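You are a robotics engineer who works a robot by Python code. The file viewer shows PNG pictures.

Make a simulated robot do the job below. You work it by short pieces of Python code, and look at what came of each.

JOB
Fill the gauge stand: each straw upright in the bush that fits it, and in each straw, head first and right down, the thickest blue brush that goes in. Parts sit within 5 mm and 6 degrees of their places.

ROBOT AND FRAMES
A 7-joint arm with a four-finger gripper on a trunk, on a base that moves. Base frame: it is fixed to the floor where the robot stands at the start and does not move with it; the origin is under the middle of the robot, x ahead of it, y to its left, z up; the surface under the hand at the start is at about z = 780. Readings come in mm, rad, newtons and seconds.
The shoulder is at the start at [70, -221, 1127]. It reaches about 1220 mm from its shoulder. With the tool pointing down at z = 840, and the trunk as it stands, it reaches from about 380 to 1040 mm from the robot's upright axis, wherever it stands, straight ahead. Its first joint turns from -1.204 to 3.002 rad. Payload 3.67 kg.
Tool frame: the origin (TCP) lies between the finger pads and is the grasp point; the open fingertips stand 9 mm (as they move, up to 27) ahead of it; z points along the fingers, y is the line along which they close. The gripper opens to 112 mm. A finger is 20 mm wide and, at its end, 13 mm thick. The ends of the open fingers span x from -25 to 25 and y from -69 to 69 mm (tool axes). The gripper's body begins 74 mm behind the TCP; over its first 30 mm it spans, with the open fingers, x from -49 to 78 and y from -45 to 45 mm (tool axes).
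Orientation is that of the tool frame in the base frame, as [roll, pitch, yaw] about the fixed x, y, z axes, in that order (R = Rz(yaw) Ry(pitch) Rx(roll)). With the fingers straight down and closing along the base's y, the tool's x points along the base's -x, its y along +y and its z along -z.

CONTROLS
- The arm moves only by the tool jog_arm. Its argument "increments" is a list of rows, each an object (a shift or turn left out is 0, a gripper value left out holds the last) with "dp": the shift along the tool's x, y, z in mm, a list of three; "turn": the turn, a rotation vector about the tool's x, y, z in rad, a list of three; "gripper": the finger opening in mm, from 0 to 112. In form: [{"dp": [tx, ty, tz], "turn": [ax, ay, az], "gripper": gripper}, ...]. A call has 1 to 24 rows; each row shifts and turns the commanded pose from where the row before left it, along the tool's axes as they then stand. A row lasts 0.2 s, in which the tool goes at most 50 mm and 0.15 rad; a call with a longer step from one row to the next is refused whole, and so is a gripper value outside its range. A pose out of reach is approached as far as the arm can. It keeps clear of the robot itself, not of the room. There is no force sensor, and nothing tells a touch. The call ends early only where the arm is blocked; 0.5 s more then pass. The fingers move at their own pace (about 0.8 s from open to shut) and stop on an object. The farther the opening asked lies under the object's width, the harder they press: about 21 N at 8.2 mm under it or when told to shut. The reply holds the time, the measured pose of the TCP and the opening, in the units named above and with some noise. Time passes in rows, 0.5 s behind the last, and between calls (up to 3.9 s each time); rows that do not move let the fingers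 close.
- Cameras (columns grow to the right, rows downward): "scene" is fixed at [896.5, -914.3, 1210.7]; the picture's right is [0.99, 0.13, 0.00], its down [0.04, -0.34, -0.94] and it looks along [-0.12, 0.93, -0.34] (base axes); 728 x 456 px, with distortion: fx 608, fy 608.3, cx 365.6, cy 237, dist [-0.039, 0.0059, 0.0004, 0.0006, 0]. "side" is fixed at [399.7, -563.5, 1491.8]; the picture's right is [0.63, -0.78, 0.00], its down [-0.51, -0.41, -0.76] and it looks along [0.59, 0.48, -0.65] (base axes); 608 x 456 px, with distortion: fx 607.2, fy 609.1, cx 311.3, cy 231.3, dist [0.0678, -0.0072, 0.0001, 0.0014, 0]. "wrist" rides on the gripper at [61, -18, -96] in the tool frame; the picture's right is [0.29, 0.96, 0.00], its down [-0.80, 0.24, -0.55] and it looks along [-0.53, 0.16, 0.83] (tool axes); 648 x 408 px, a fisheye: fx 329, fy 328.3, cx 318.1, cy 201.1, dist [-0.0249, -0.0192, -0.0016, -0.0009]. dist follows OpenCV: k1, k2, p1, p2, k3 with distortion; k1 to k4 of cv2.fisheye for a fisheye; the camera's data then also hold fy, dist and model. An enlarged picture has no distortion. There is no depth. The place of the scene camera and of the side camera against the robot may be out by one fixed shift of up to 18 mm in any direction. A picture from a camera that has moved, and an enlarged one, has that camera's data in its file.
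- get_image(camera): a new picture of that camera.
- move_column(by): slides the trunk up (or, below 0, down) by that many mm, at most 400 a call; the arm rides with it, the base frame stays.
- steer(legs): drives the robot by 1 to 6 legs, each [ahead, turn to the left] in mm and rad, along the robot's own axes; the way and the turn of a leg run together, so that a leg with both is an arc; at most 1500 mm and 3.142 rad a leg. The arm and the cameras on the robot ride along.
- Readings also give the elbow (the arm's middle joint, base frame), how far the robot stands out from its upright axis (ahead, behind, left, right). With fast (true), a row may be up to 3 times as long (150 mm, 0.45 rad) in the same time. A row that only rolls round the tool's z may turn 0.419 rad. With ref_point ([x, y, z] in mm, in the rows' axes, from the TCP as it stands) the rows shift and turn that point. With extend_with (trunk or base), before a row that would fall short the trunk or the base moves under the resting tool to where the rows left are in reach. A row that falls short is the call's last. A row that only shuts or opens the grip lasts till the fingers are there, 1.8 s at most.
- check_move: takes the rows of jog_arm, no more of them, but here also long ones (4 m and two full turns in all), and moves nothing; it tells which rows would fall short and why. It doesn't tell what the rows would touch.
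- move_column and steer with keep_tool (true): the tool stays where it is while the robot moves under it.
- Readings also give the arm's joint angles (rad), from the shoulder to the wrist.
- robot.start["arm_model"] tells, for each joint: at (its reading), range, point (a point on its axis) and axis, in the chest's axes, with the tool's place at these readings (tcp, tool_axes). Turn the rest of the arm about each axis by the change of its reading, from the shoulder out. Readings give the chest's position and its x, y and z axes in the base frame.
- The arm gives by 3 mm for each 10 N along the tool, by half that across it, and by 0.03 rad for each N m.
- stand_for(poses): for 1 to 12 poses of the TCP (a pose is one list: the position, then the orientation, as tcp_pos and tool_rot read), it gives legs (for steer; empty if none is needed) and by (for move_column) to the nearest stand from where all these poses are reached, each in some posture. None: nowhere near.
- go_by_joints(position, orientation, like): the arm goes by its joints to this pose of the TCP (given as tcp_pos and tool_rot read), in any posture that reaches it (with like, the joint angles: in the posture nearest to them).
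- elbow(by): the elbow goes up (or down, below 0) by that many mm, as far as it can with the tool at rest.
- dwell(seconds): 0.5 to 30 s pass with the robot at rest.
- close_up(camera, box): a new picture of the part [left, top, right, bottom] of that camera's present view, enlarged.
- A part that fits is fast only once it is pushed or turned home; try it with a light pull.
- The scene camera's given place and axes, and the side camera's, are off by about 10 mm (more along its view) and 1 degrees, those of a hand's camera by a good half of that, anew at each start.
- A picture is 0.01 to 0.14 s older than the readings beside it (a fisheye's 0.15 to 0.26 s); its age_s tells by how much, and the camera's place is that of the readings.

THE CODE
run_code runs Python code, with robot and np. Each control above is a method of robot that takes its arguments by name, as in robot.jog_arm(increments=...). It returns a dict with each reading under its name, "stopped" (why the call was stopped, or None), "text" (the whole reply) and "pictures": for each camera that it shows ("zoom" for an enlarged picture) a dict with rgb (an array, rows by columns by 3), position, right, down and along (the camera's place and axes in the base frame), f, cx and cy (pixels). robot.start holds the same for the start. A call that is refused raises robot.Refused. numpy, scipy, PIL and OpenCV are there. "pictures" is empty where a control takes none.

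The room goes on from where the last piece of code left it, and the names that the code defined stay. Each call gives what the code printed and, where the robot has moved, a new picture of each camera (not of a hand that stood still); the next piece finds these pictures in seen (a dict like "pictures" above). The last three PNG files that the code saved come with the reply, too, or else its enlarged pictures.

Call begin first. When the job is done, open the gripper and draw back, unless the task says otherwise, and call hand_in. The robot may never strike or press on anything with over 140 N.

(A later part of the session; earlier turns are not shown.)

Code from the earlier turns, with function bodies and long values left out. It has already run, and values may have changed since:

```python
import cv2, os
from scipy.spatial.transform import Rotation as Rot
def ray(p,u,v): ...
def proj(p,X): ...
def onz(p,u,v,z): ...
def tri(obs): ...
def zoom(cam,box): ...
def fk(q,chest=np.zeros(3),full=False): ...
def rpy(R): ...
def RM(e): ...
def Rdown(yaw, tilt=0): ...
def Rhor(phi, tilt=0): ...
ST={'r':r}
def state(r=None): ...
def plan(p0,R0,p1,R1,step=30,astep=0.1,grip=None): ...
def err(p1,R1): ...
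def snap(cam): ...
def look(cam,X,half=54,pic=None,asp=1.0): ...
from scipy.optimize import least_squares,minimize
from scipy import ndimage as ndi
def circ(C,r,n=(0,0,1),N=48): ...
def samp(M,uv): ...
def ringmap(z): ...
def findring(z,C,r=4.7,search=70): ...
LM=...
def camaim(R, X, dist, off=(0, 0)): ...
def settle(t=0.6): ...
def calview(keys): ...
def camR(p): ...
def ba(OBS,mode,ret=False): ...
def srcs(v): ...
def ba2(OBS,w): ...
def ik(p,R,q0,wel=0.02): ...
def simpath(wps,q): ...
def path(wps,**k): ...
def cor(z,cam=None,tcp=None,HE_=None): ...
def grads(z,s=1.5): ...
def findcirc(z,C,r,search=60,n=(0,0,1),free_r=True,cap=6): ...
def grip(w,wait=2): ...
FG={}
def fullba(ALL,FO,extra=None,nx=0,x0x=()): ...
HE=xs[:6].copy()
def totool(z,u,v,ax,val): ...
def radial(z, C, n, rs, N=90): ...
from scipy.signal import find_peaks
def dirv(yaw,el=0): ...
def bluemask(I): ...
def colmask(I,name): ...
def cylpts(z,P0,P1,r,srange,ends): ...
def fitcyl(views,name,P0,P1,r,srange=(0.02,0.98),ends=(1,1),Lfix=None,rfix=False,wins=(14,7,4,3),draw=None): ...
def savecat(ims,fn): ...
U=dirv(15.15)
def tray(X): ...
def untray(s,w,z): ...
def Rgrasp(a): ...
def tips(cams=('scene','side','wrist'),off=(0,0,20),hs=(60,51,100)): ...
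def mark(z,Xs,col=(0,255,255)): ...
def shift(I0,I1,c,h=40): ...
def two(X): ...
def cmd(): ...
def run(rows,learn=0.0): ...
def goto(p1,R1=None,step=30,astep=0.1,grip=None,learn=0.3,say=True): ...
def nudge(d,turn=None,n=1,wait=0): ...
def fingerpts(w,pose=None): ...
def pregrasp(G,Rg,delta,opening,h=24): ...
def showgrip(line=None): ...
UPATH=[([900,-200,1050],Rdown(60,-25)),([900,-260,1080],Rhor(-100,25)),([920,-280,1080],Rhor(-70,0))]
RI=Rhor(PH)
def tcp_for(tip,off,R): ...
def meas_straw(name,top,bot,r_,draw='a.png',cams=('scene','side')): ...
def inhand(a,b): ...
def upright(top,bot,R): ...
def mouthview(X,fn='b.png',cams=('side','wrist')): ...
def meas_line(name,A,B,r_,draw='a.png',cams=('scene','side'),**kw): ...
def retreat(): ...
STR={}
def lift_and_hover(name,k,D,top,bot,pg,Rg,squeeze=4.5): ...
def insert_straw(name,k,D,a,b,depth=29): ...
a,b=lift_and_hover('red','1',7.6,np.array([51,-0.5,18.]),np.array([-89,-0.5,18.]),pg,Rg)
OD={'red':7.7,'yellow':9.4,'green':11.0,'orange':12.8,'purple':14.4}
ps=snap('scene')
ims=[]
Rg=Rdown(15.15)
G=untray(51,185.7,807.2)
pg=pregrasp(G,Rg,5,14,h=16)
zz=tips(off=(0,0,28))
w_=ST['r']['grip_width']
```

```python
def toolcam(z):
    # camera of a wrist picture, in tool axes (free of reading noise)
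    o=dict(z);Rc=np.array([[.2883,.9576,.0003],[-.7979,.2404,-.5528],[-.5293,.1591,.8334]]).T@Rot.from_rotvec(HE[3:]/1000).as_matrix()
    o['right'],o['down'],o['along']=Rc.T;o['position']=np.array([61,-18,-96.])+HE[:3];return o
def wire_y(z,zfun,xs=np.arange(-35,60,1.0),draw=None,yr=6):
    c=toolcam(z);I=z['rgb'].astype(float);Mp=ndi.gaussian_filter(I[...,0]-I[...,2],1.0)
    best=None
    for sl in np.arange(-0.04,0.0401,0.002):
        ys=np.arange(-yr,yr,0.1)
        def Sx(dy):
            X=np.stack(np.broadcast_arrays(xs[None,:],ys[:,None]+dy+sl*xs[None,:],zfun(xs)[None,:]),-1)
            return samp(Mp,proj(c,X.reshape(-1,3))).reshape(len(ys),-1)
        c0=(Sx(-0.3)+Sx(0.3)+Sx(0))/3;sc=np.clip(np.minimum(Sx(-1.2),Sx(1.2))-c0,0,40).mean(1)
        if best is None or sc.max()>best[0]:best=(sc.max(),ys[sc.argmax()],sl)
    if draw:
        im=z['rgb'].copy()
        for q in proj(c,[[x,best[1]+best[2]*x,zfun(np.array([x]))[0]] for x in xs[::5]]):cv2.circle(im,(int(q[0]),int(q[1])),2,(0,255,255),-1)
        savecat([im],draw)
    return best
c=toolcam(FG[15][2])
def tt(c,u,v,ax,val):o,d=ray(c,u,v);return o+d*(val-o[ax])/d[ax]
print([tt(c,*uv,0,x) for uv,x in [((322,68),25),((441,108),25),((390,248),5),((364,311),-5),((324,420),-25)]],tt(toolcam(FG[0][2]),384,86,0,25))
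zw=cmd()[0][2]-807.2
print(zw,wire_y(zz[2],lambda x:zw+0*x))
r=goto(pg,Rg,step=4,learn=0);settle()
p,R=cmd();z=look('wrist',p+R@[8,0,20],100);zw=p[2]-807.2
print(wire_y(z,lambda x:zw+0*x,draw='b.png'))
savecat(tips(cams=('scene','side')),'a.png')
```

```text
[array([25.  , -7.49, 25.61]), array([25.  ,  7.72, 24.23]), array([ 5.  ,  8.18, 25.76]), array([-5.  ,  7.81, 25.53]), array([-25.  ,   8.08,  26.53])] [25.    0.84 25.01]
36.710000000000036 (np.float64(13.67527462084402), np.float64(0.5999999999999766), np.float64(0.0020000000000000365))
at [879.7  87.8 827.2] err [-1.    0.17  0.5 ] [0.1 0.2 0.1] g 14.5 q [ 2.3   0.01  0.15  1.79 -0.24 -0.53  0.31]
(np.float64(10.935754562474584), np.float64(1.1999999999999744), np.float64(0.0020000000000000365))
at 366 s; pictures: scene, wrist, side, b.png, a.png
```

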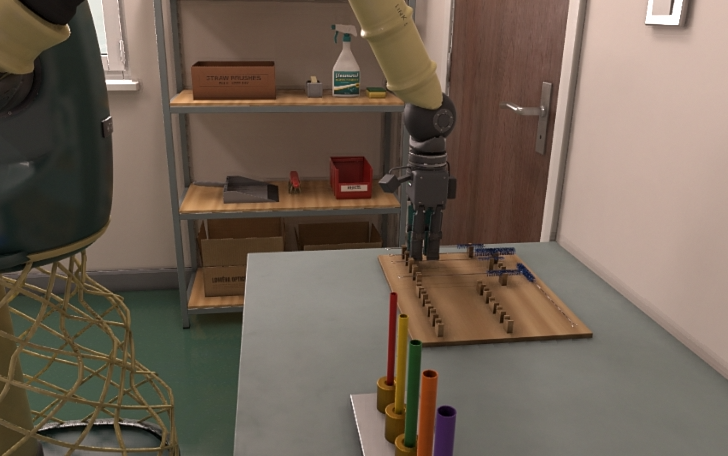

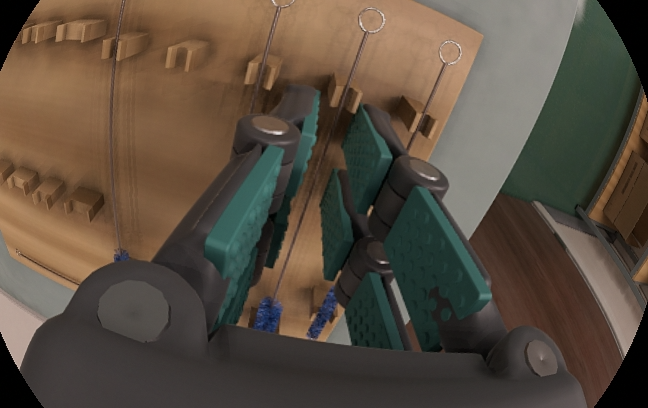

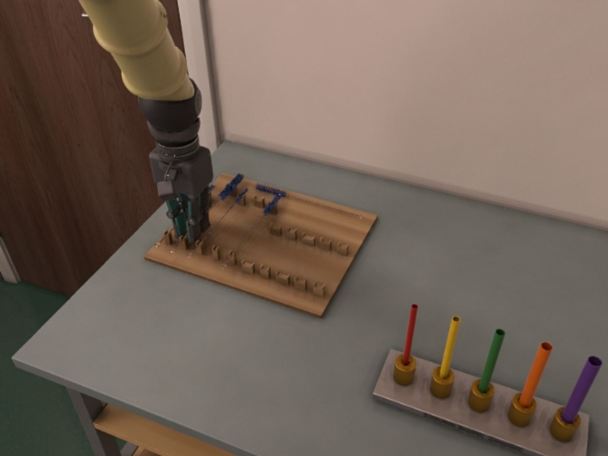

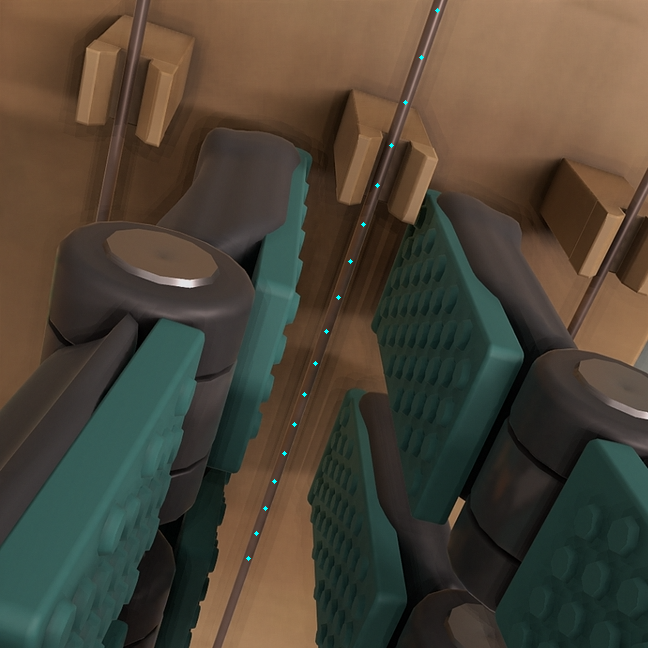

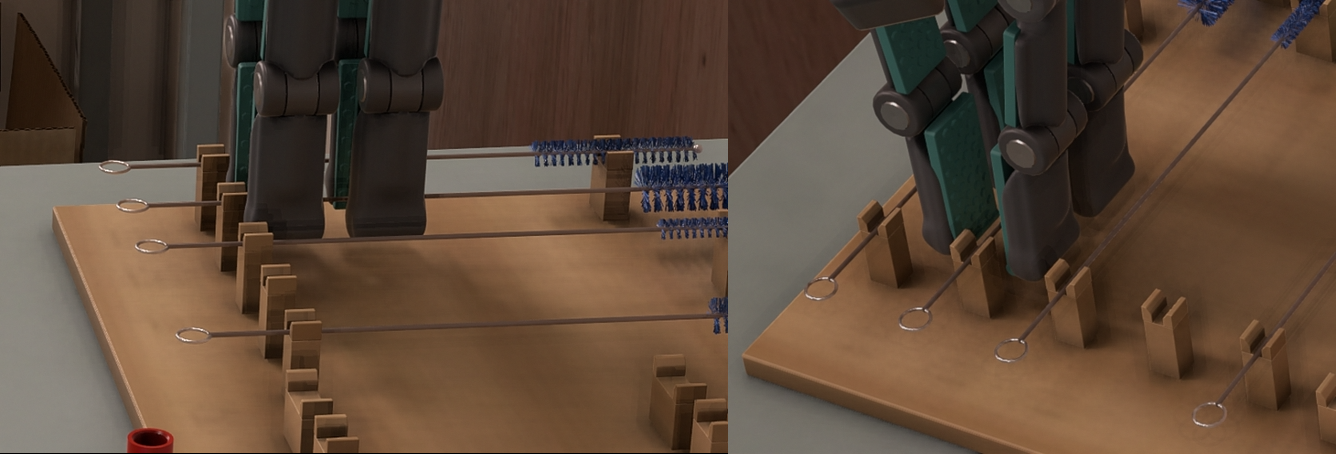

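```python
r=nudge(cmd()[1]@[0,0.6,0]);r=grip(6,1);r=grip(0,3);print(r['grip_width'])
r=goto(cmd()[0]+[0,0,25],None,step=5,learn=0);settle()
p,R=cmd();zz=[look('scene',p+R@[-55,0,20],85,None,0.63),look('side',p+R@[-55,0,20],70,None,0.75),look('wrist',p+R@[8,0,20],130)]
line=np.array([p+R@[x,0,20.5] for x in(56.3,-172.5)])
savecat([mark(zz[0],line),mark(zz[1],line)],'a.png');savecat([zz[2]],'b.png')
```

```text
9.8
at [878.5  88.8 852.8] err [ 0.04 -0.25 -0.1 ] [-0.16  0.02 -0.12] g 9.8 q [ 2.33  0.03  0.17  1.8  -0.26 -0.56  0.32]
at 370 s; pictures: scene, wrist, side, a.png, b.png
```

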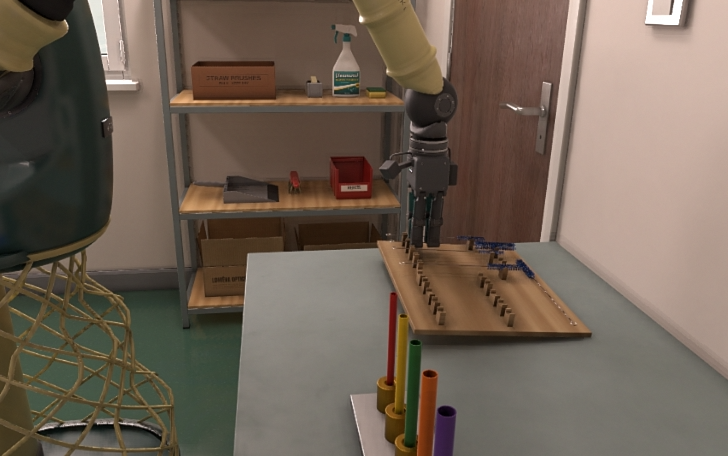

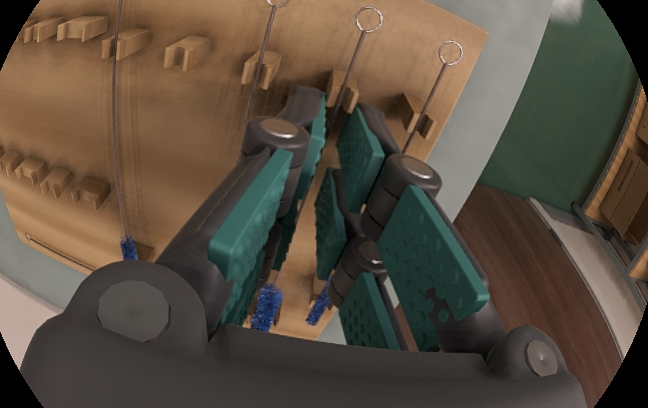

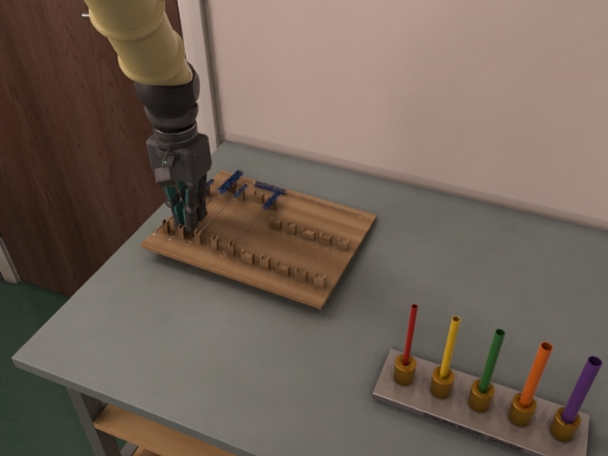

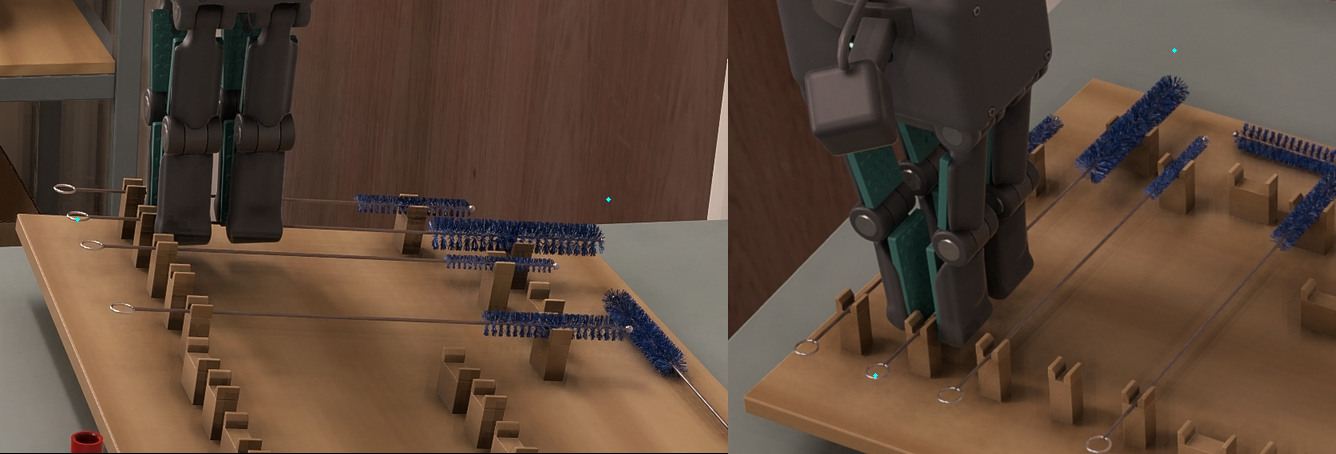

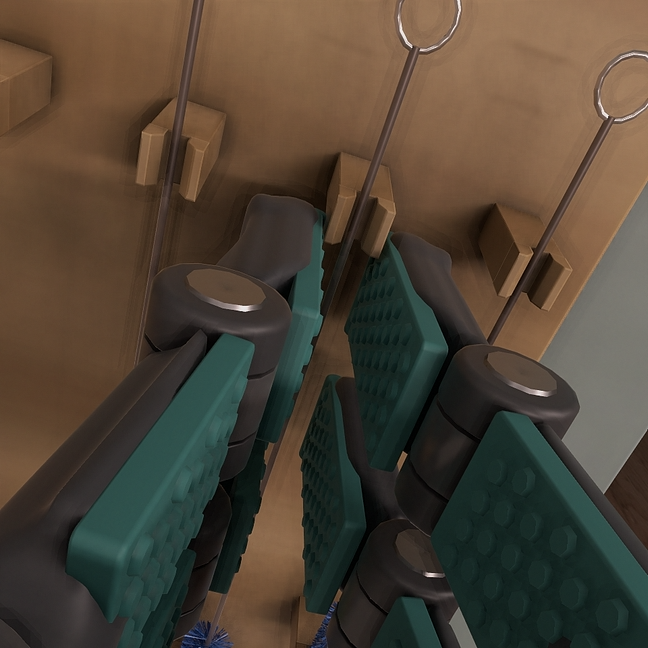

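```python
r=goto(cmd()[0]+[0,0,-19],None,step=2.5,learn=0);r=goto(cmd()[0]+[0,0,-6],None,step=1,learn=0);settle()
zz=tips(cams=('scene','side'));savecat(zz,'a.png')
r=grip(17,3);print(r['grip_width'])
p,R=cmd();z=look('wrist',p+R@[20,0,20],100);savecat([z],'b.png')
```

```text
at [880.7  88.7 833.9] err [-2.16 -0.15 -0.2 ] [-0.01  0.17 -0.01] g 9.8 q [ 2.31  0.02  0.16  1.79 -0.26 -0.54  0.33]
at [880.4  88.  827.2] err [-1.86  0.55  0.5 ] [ 0.    0.12 -0.01] g 9.8 q [ 2.3   0.02  0.16  1.79 -0.26 -0.53  0.33]
16.5
at 376 s; pictures: scene, wrist, side, a.png, b.png
```

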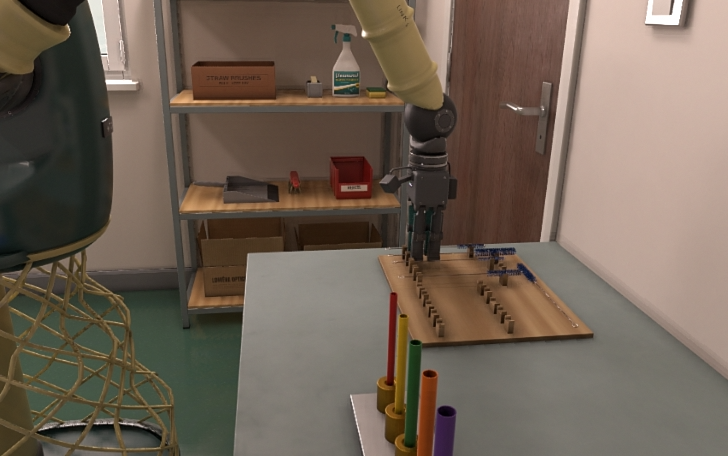

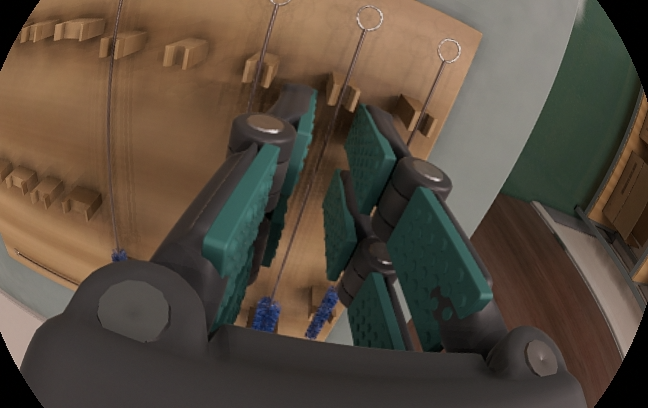

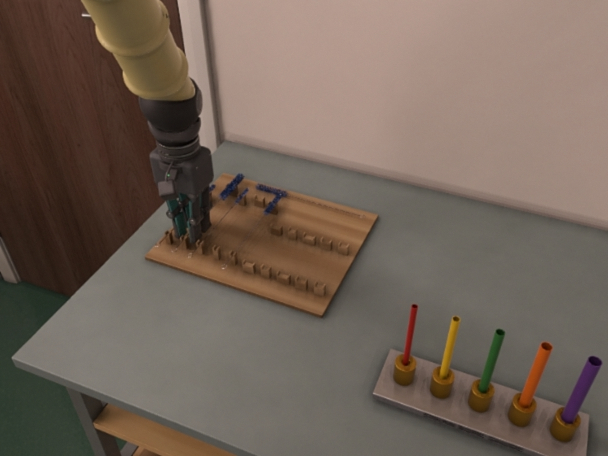

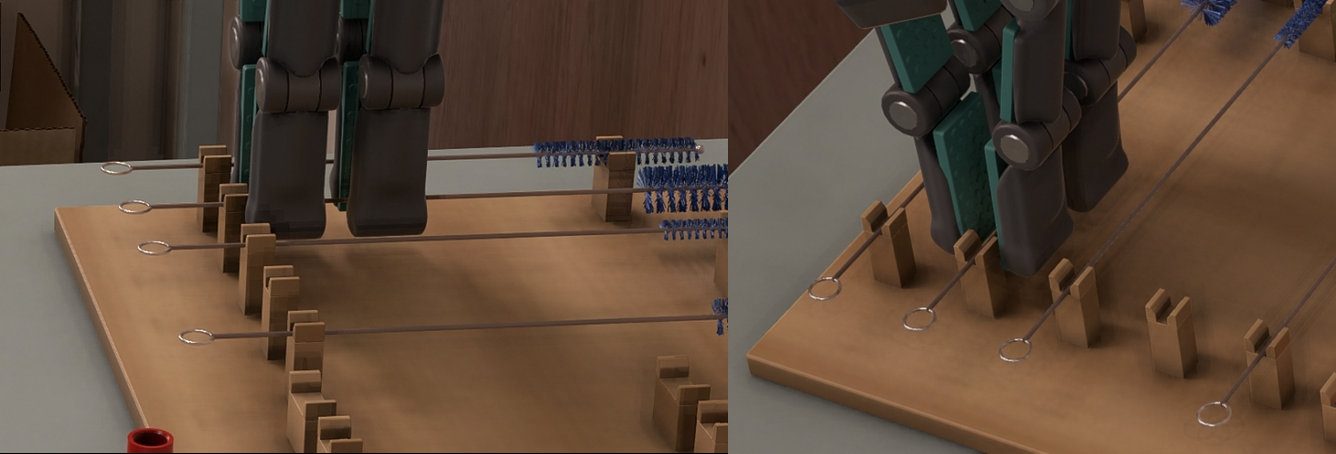

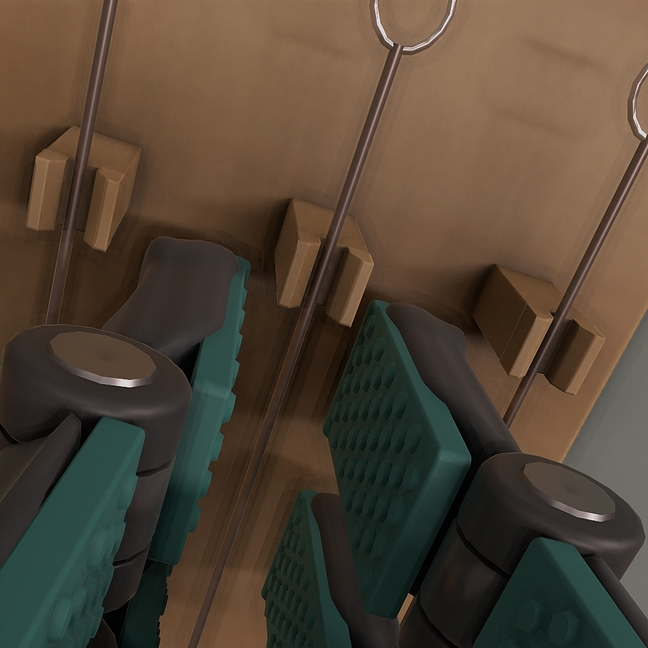

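```python
c=toolcam(z);print('cradle far edge in tool',tt(c,296,308,2,zw-4.5),tt(c,345,326,2,zw-4.5))
r=nudge(7*U,n=2);settle()
def centre_on_wire(zwire=807.2,draw='b.png',tries=3,zslope=0):
    for i in range(tries):
        p,R=cmd();z=look('wrist',p+R@[10,0,20],100);zw=p[2]-zwire
        s,y0,sl=wire_y(z,lambda x:zw+zslope*x,draw=draw);print('wire',round(s,1),round(y0,2),round(sl,3))
        assert s>5
        if abs(y0-0.5)<0.6 or i==tries-1:break
        nudge(R@[0,y0-0.5,0]);settle(0.5)
    return z
z=centre_on_wire()
r=grip(0,3);print(r['grip_width'])
zz=tips();savecat(zz,'a.png')
```

```text
cradle far edge in tool [23.77 -1.87 16.  ] [23.41  4.67 16.  ]
wire 9.4 -0.6 0.004
wire 10.1 0.5 0.004
1.3
at 379 s; pictures: scene, wrist, side, b.png, a.png
```

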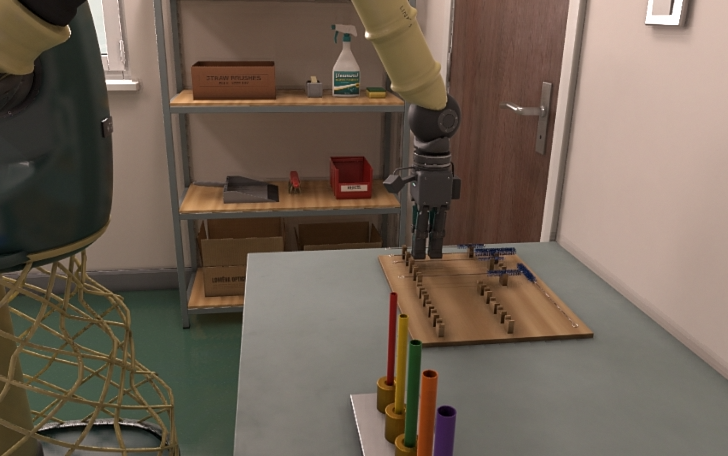

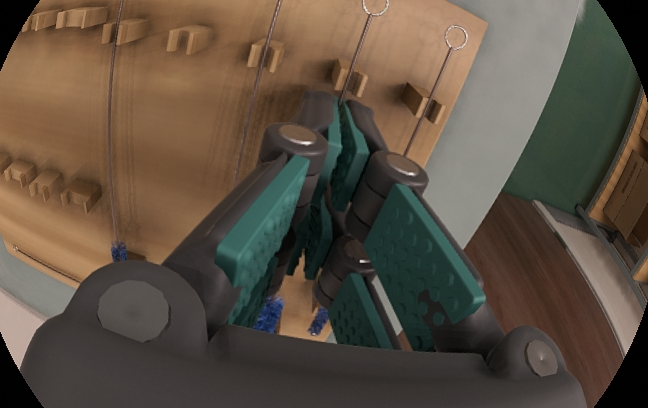

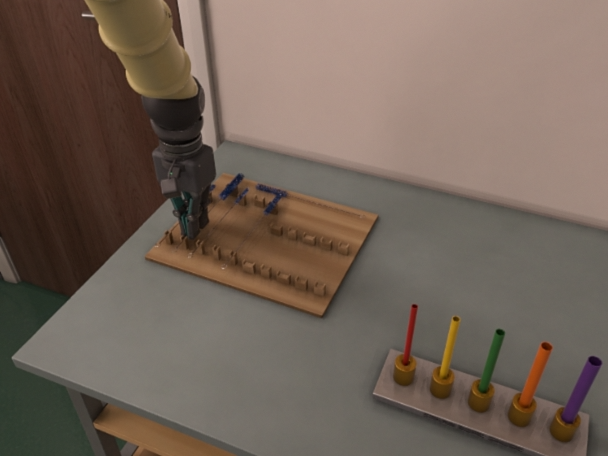

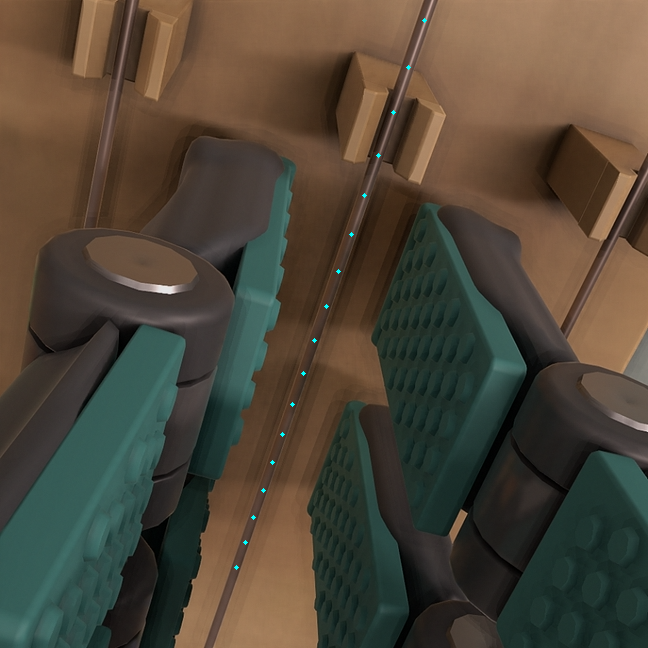

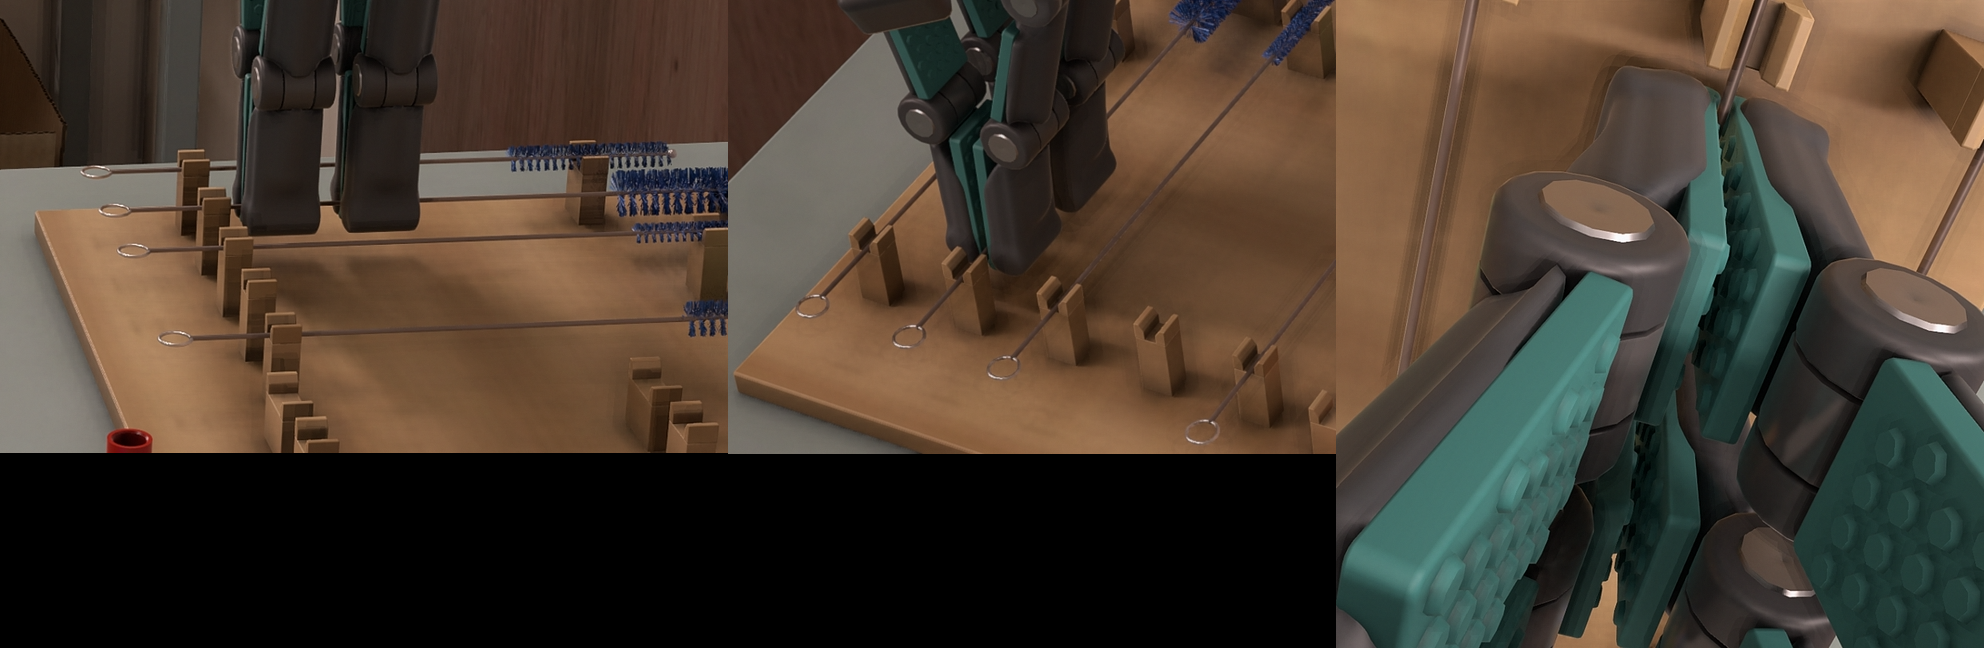

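```python
r=goto(cmd()[0]+[0,0,8],None,step=2,learn=0);r=goto(cmd()[0]+[0,0,22],None,step=6,learn=0);settle()
p,R=cmd();zz=[look('scene',p+R@[-55,0,20],85,None,0.63),look('side',p+R@[-55,0,20],70,None,0.75)]
line=np.array([p+R@[x,0,20.5] for x in(63,-166)])
savecat([mark(zz[0],line),mark(zz[1],line)],'a.png')
```

```text
at [886.   89.6 836.4] err [-0.42 -0.28 -0.7 ] [ 0.    0.12 -0.01] g 1.3 q [ 2.3   0.02  0.16  1.77 -0.26 -0.55  0.32]
at [886.5  88.1 858.2] err [-0.92  1.22 -0.5 ] [ 0.    0.12 -0.01] g 1.3 q [ 2.33  0.03  0.17  1.78 -0.26 -0.58  0.31]
at 382 s; pictures: scene, wrist, side, a.png
```

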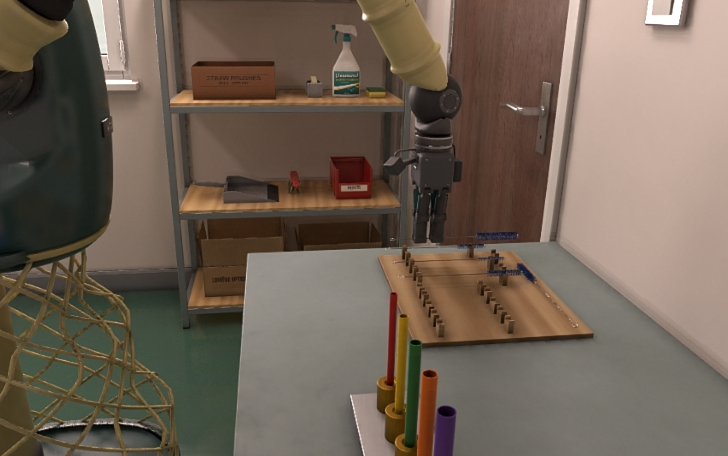

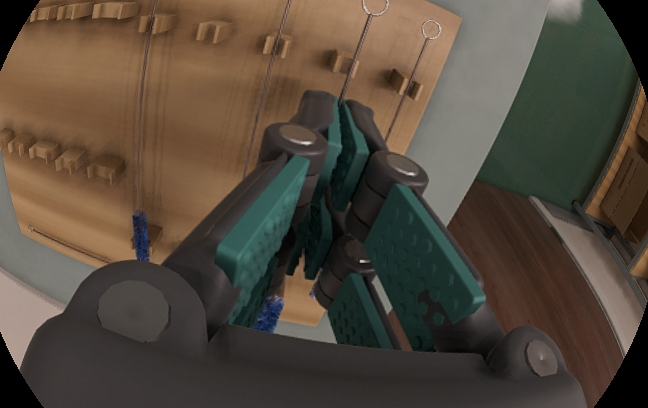

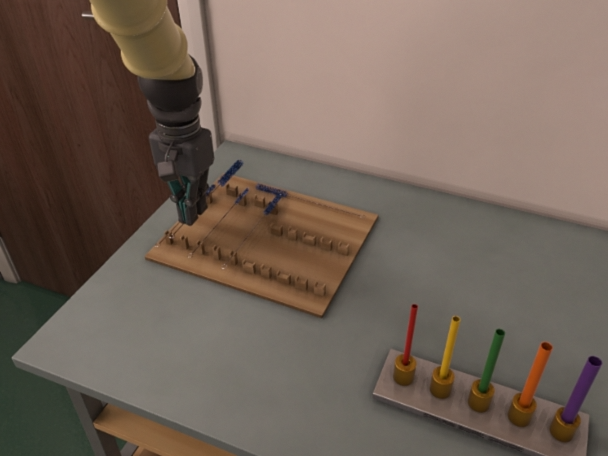

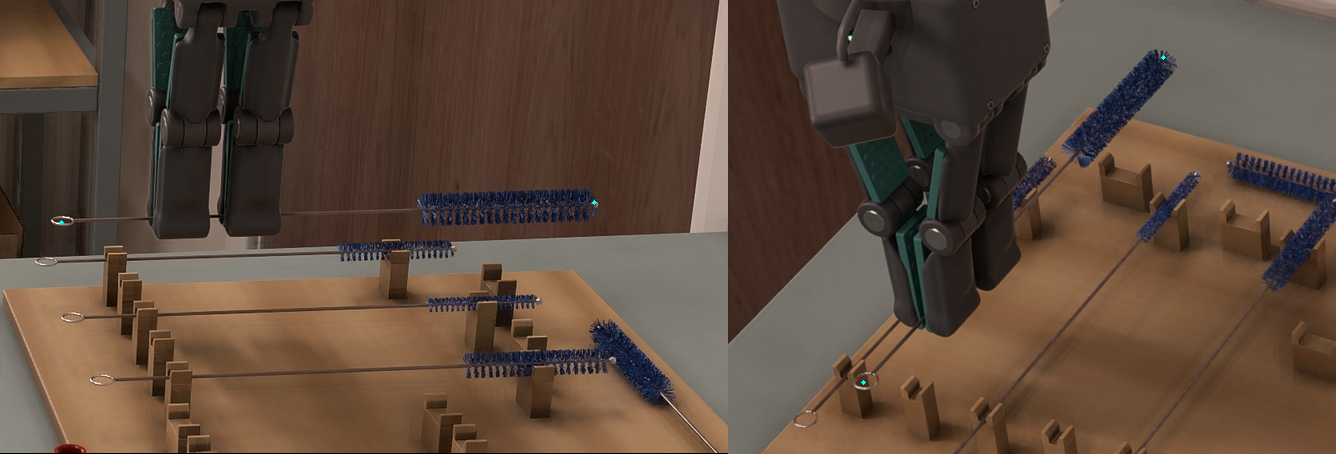

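```python
UP2=[([900,-120,1080],Rdown(60,-25)),([910,-200,1130],Rhor(-100,25)),([950,-240,1130],Rhor(-70,0))]
HD={'A':8,'B':14,'C':6,'D':10,'E':12};HL={'A':48,'B':69,'C':45,'D':55,'E':62};BL={'A':180.8,'B':228.8,'C':196.8,'D':203.9,'E':214}
def zoomto(c,Xs,pad=14):
    pic=snap(c);uv=proj(cor(pic,c),Xs);Hh,Ww=pic['rgb'].shape[:2];asp=Hh/Ww
    uv=np.clip(uv,0,[Ww,Hh]);half=min(Ww/2,max(Ww/12,(np.ptp(uv[:,1])/2+pad)/asp,np.ptp(uv[:,0])/2+pad))
    cu,cv_=(uv.min(0)+uv.max(0))/2;cu=np.clip(cu,half,Ww-half);cv_=np.clip(cv_,half*asp,Hh-half*asp)
    z=zoom(c,[round(cu-half),round(cv_-half*asp),round(cu+half),round(cv_+half*asp)]);z['cam']=c;return z
def blue(I):
    I=I.astype(float);return (I[...,2]>I[...,0]*1.15+3)&(I[...,2]>I[...,1]*1.12)&(I[...,1]>I[...,0]*0.9)
def fitbrush(views,k,tip,ax,wire=None,fixdir=False,draw=None,others=()):
    # tip: ball centre, ax: unit vector from ball to ring
    tip=np.array(tip,float);ax=np.array(ax,float);Dh,Lh=HD[k],HL[k]
    pre=[(z,blue(z['rgb']).astype(float),ndi.gaussian_filter(z['rgb'].astype(float),(0.7,0.7,0))) for z in views]
    for it,mg in enumerate([5,2.5,1.5]):
        ob=[];ends=[]
        for z,M,I in pre:
            Hh,Ww=M.shape
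            n=np.cross(ax,tip+ax*25-z['position']);n/=np.linalg.norm(n)
            ws=np.arange(-Dh/2-mg,Dh/2+mg,0.1)
            for s0 in np.arange(6,Lh-13,7.0):
                ss=np.arange(s0,s0+7,0.25);X=tip+ss[:,None,None]*ax+ws[None,:,None]*n;uv=proj(z,X.reshape(-1,3))
                if uv.min()<1 or uv[:,0].max()>Ww-2 or uv[:,1].max()>Hh-2:continue
                pr=samp(M,uv).reshape(len(ss),-1).mean(0);on=ws[pr>0.2]
                if len(on)>5 and abs(np.ptp(on)-Dh)<(1.3 if it else 3):ob.append((z,tip+ax*(s0+3.5)+n*(on.min()+on.max())/2,n,s0+3.5,1.0))
            if wire is not None and it>0:
                ws=np.arange(-3.5,3.5,0.05)
                for s0 in wire:
                    ss=np.arange(s0,s0+8,0.5);X=tip+ss[:,None,None]*ax+ws[None,:,None]*n;uv=proj(z,X.reshape(-1,3))
                    if uv.min()<1 or uv[:,0].max()>Ww-2 or uv[:,1].max()>Hh-2:continue
                    pr=np.stack([samp(I[...,c],uv).reshape(len(ss),-1).mean(0) for c in range(3)],1)
                    dv=np.linalg.norm(pr-np.median(pr,0),axis=1);sm=ndi.uniform_filter1d(np.minimum(dv,25),26);j=sm.argmax()
                    if sm[j]>8 and 16<j<len(ws)-16 and np.median(dv)<5:ob.append((z,tip+ax*(s0+4)+n*ws[j],n,s0+4,1.5))
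            ss=np.arange(-16,14,0.1);ww=np.arange(-Dh*0.3,Dh*0.3,0.2);X=tip+ss[:,None,None]*ax+ww[None,:,None]*n;uv=proj(z,X.reshape(-1,3))
            if uv.min()>1 and uv[:,0].max()<Ww-2 and uv[:,1].max()<Hh-2:
                pr=ndi.uniform_filter1d(samp(M,uv).reshape(len(ss),-1).mean(1),8);on=ss[pr>0.2]
                d=tip-z['position'];d/=np.linalg.norm(d);cot=abs(d@ax)/np.sqrt(1-(d@ax)**2)
                if len(on) and on.min()>-15:ends.append(on.min()+0.95*Dh/2*cot-1.0)
        e1=np.cross(ax,[0.3,0.5,0.2]);e1/=np.linalg.norm(e1);e2=np.cross(ax,e1)
        def res(x):
            o=[w*((tip+x[0]*e1+x[1]*e2+s*(ax+(x[2]*e1+x[3]*e2)/100)-X)@n) for z,X,n,s,w in ob]
            return np.array(o+list(x[2:]*(20 if (fixdir or it==0) else 0.05))+list(x[:2]*0.01))
        o=least_squares(res,np.zeros(4),loss='soft_l1',f_scale=0.3);x=o.x
        tip=tip+x[0]*e1+x[1]*e2+(np.mean(ends) if ends else 0)*ax;ax=ax+(x[2]*e1+x[3]*e2)/100;ax/=np.linalg.norm(ax)
    info=([sum(1 for o_ in ob if o_[0] is z) for z in views],np.round(ends,1),round(float(np.std(o.fun[:-4])),2))
    if draw:
        ims=[]
        for z in views:
            im=z['rgb'].copy()
            for q in proj(z,np.vstack([tip+np.outer(np.r_[0,np.arange(Lh+5,BL[k],12),BL[k]],ax),circ(tip+ax,Dh/2,ax,16)]+list(others))):
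                if np.abs(q).max()<5000:cv2.circle(im,(int(round(q[0])),int(round(q[1]))),1,(0,255,255),-1)
            ims.append(im)
        savecat(ims,draw)
    return tip,ax,info
def meas_brush(k,tip_t,ax_t,full=True,draw='a.png',others=()):
    p,R=cmd();tip=p+R@tip_t;ax=R@ax_t;Lw=-tip_t[0]-28
    span=[tip-ax*12,tip+ax*(Lw if full else HL[k])]
    vs=[cor(zoomto(c,span)) for c in('scene','side')]
    tip,ax,info=fitbrush(vs,k,tip,ax,wire=np.arange(HL[k]+10,Lw-8,8) if full else None,fixdir=not full,draw=draw,others=others)
    print('tip',tip,'lean',np.degrees(ax[:2]),info,'| in hand',R.T@(tip-p),R.T@ax*100)
    return tip,ax
r=goto([890,20,980],None,step=20,say=False);r=path(UP2,say=False,astep=0.08)
r=goto([960,-340,1120],RI);settle()
tip,ax=meas_brush('B',np.array([-166,-0.5,19.5]),np.array([1.,0,0]))
```

```text
at [ 958.3 -341.  1118.8] err [1.7 1.  1.2] [-0.05  0.09 -0.18] g 1.3 q [ 2.51  0.   -0.33  2.07 -2.14 -1.15 -0.27]
tip [ 971.79 -355.07  956.09] lean [0.43 0.09] ([13, 15], array([ 1.2, -0.8]), 0.26) | in hand [-163.55   -0.49   19.2 ] [100.    -0.75   0.35]
at 394 s; pictures: scene, wrist, side, a.png
```

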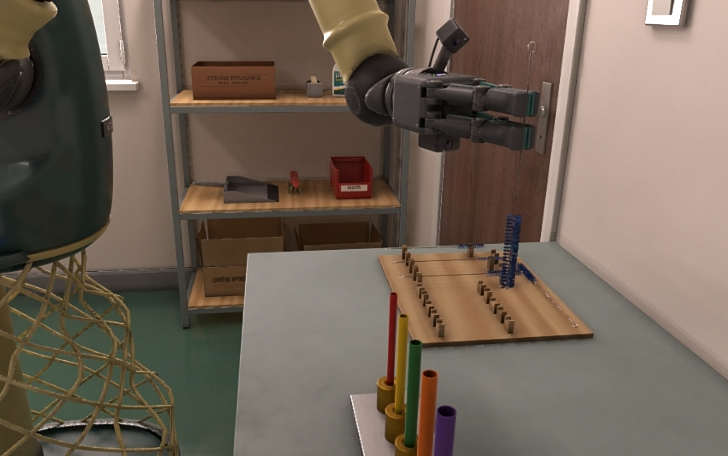

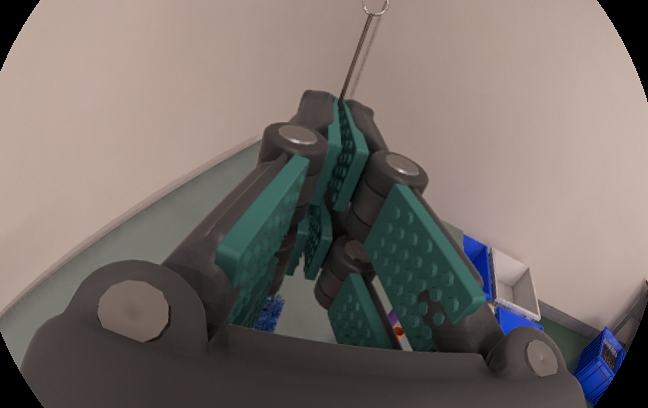

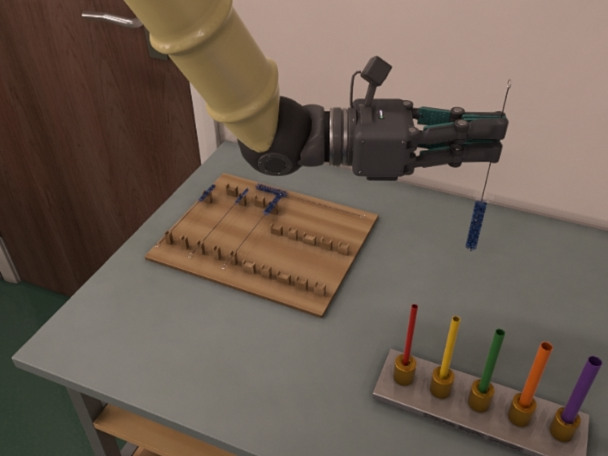

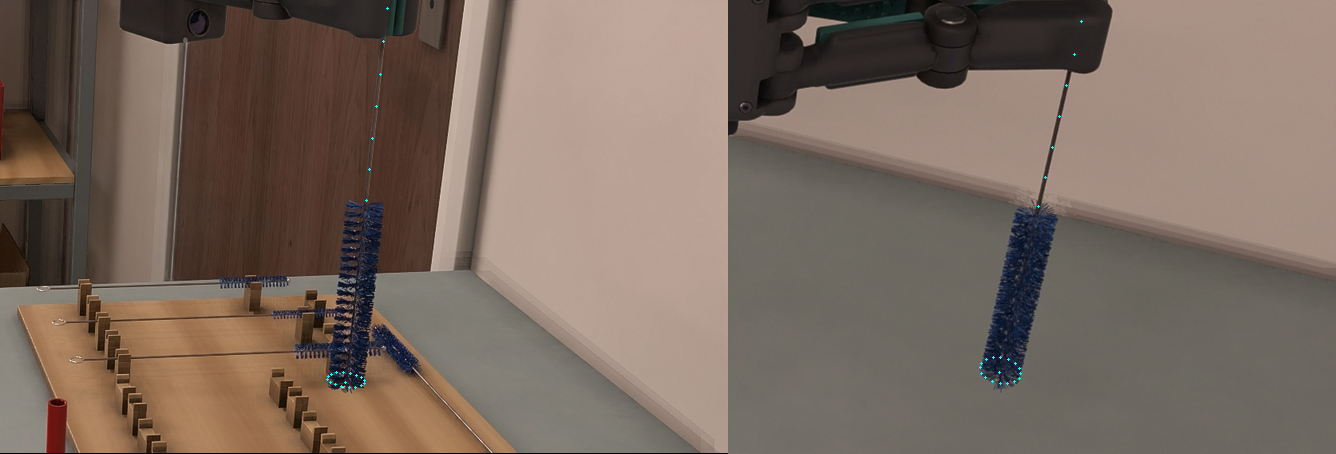

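```python
VERT=np.array([np.radians(0.35),np.radians(0.07),1.]);VERT/=np.linalg.norm(VERT)
def align(ax_t,R):
    d=R@ax_t;return Rot.from_rotvec(np.cross(d,VERT)).as_matrix()@R
def hand_of(tip,ax):
    p,R=cmd();return R.T@(tip-p),R.T@ax
def offset(tip,M):
    d=tip-M;h=d@VERT;return d-h*VERT,h
tip_t,ax_t=hand_of(tip,ax);R1=align(ax_t,cmd()[1]);M=STR['purple'][0]
r=goto(tcp_for(M+[15,20,50],tip_t,R1),R1,say=False,learn=0);r=goto(tcp_for(M+[0,0,25],tip_t,R1),R1,step=12,say=False,learn=0)
r=goto(tcp_for(M+[0,0,10],tip_t,R1),R1,step=6,learn=0);settle()
tip,ax=meas_brush('B',tip_t,ax_t,full=False,others=[circ(M,6.9,N=16)]);print(offset(tip,M))
zs=mouthview(M+[0,0,8],'b.png',cams=('scene','side'))
```

```text
at [ 902.4 -521.4 1108.9] err [-0.7  -0.39 -1.73] [ 0.03 -0.01 -0.01] g 1.3 q [ 2.56  0.23 -0.58  2.13 -2.52 -1.15 -0.11]
tip [ 914.93 -536.53  945.66] lean [0.35 0.07] ([8, 0], array([-0. ,  0.1]), 0.07) | in hand [-161.52   -1.02   19.65] [100.    -0.75   0.35]
(array([ 0.62, -0.04, -0.  ]), np.float64(12.030982091699562))
at 398 s; pictures: scene, wrist, side, a.png, b.png
```

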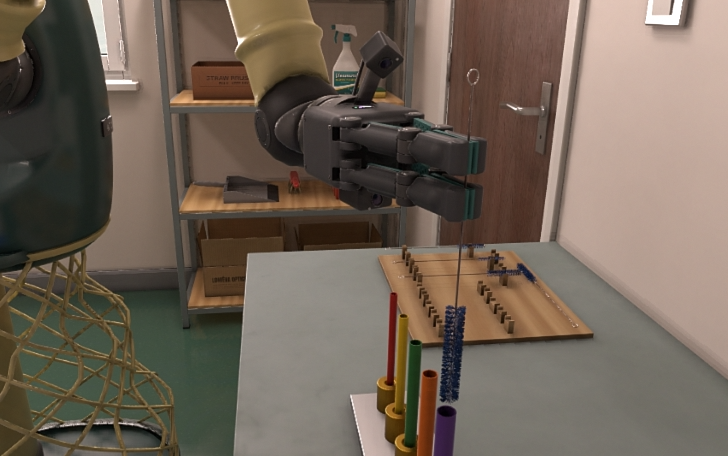

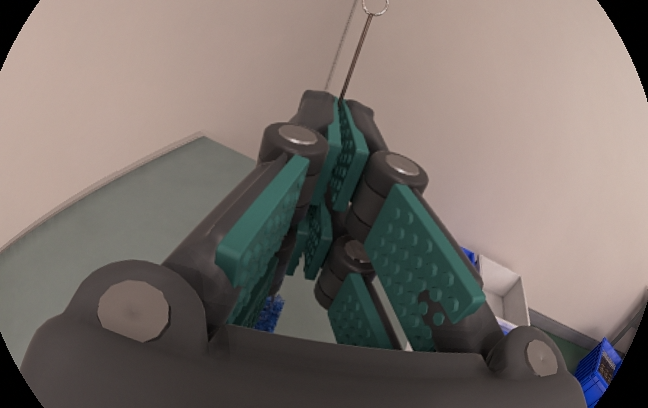

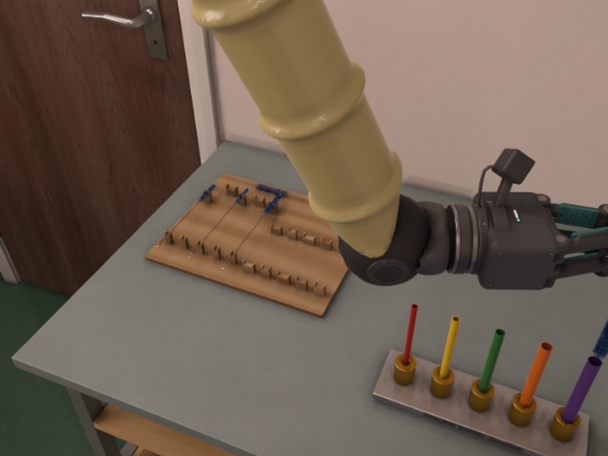

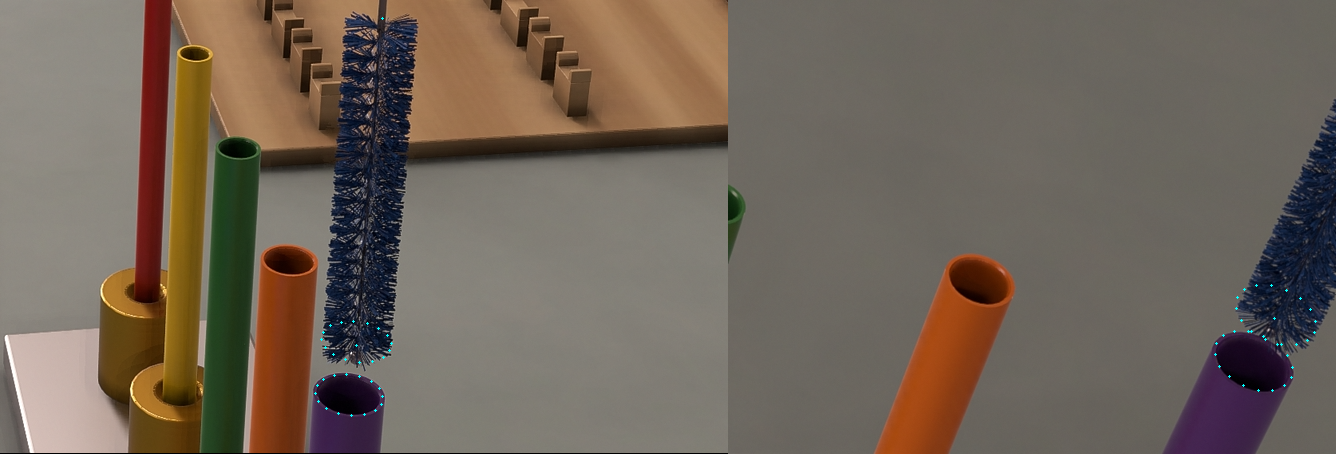

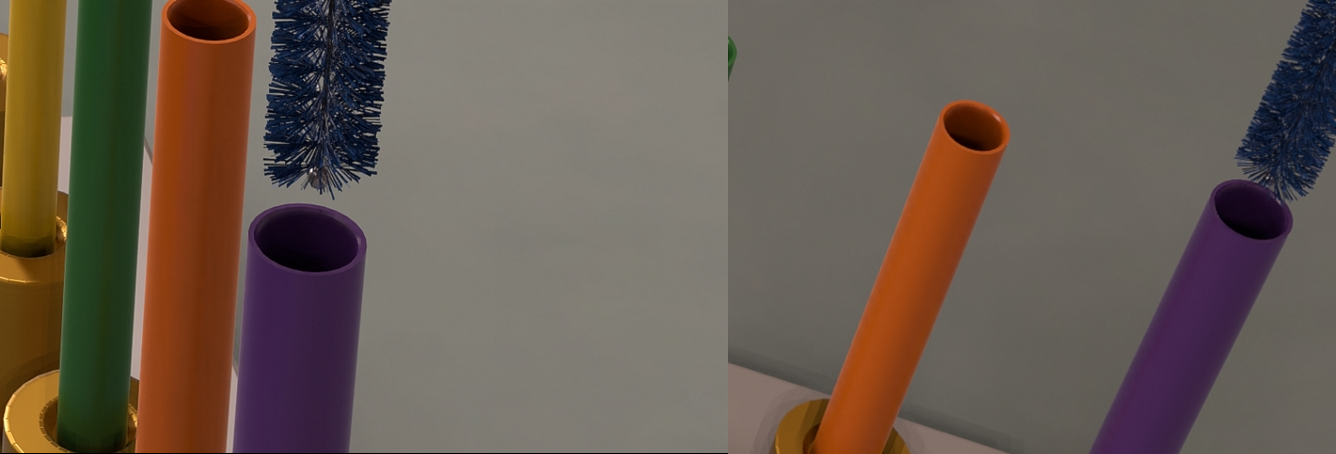

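```python
def side_offset(z,tip,ax,k,srange=(4,16)):
    z=cor(z) if 'raw' not in z else z
    M_=blue(z['rgb']).astype(float);n=np.cross(ax,tip-z['position']);n/=np.linalg.norm(n)
    ws=np.arange(-HD[k]/2-4,HD[k]/2+4,0.1);ss=np.arange(*srange,0.25)
    X=tip+ss[:,None,None]*ax+ws[None,:,None]*n;pr=samp(M_,proj(z,X.reshape(-1,3))).reshape(len(ss),-1).mean(0);on=ws[pr>0.2]
    return (on.min()+on.max())/2,np.ptp(on),n
o1,w1,n1_=side_offset(zs[0],M+VERT*10,VERT,'B');o2,w2,n2_=side_offset(zs[1],M+VERT*10,VERT,'B')
e=np.linalg.solve(np.array([n1_,n2_,VERT]),[o1,o2,0]);print(o1,w1,o2,w2,e)
o,d=ray(cor(zs[0]),315,178);t=((M+e-o)@n2_)/(d@n2_);print('ball',offset(o+t*d,M))
```

```text
-0.7000000000000366 13.799999999999951 -0.5000000000000364 13.599999999999953 [ 0.68 -0.47 -0.  ]
ball (array([ 0.35, -0.49, -0.  ]), np.float64(9.214019866541664))
at 398 s; pictures: none, as the robot has not moved
```

```python
def ring_scene(k,guess,n=None,draw=None):
    z=look('scene',guess,60,None,0.63);zc=cor(z)
    return zc
def insview(M,fn='a.png',up=60):
    p,R=cmd()
    z1=zoomto('scene',[M-[0,0,25],M+[0,0,up]]);z2=zoomto('side',[M-[0,0,60],M+[0,0,30]]);z3=look('wrist',p+R@[48,0,19],75)
    savecat([z1,z2,z3],fn);return z1,z2,z3
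w0=look('wrist',cmd()[0]+cmd()[1]@[48,0,19],75)
nudge([-0.55,0.45,-3],n=1);nudge([0,0,-18],n=9);settle()
zz=insview(M);savecat([w0,zz[2]],'b.png');print(state()[0]-cmd()[0],ST['r']['grip_width'])
```

```text
[-0.25 -1.06  0.33] 1.3
at 401 s; pictures: scene, wrist, side, a.png, b.png
```

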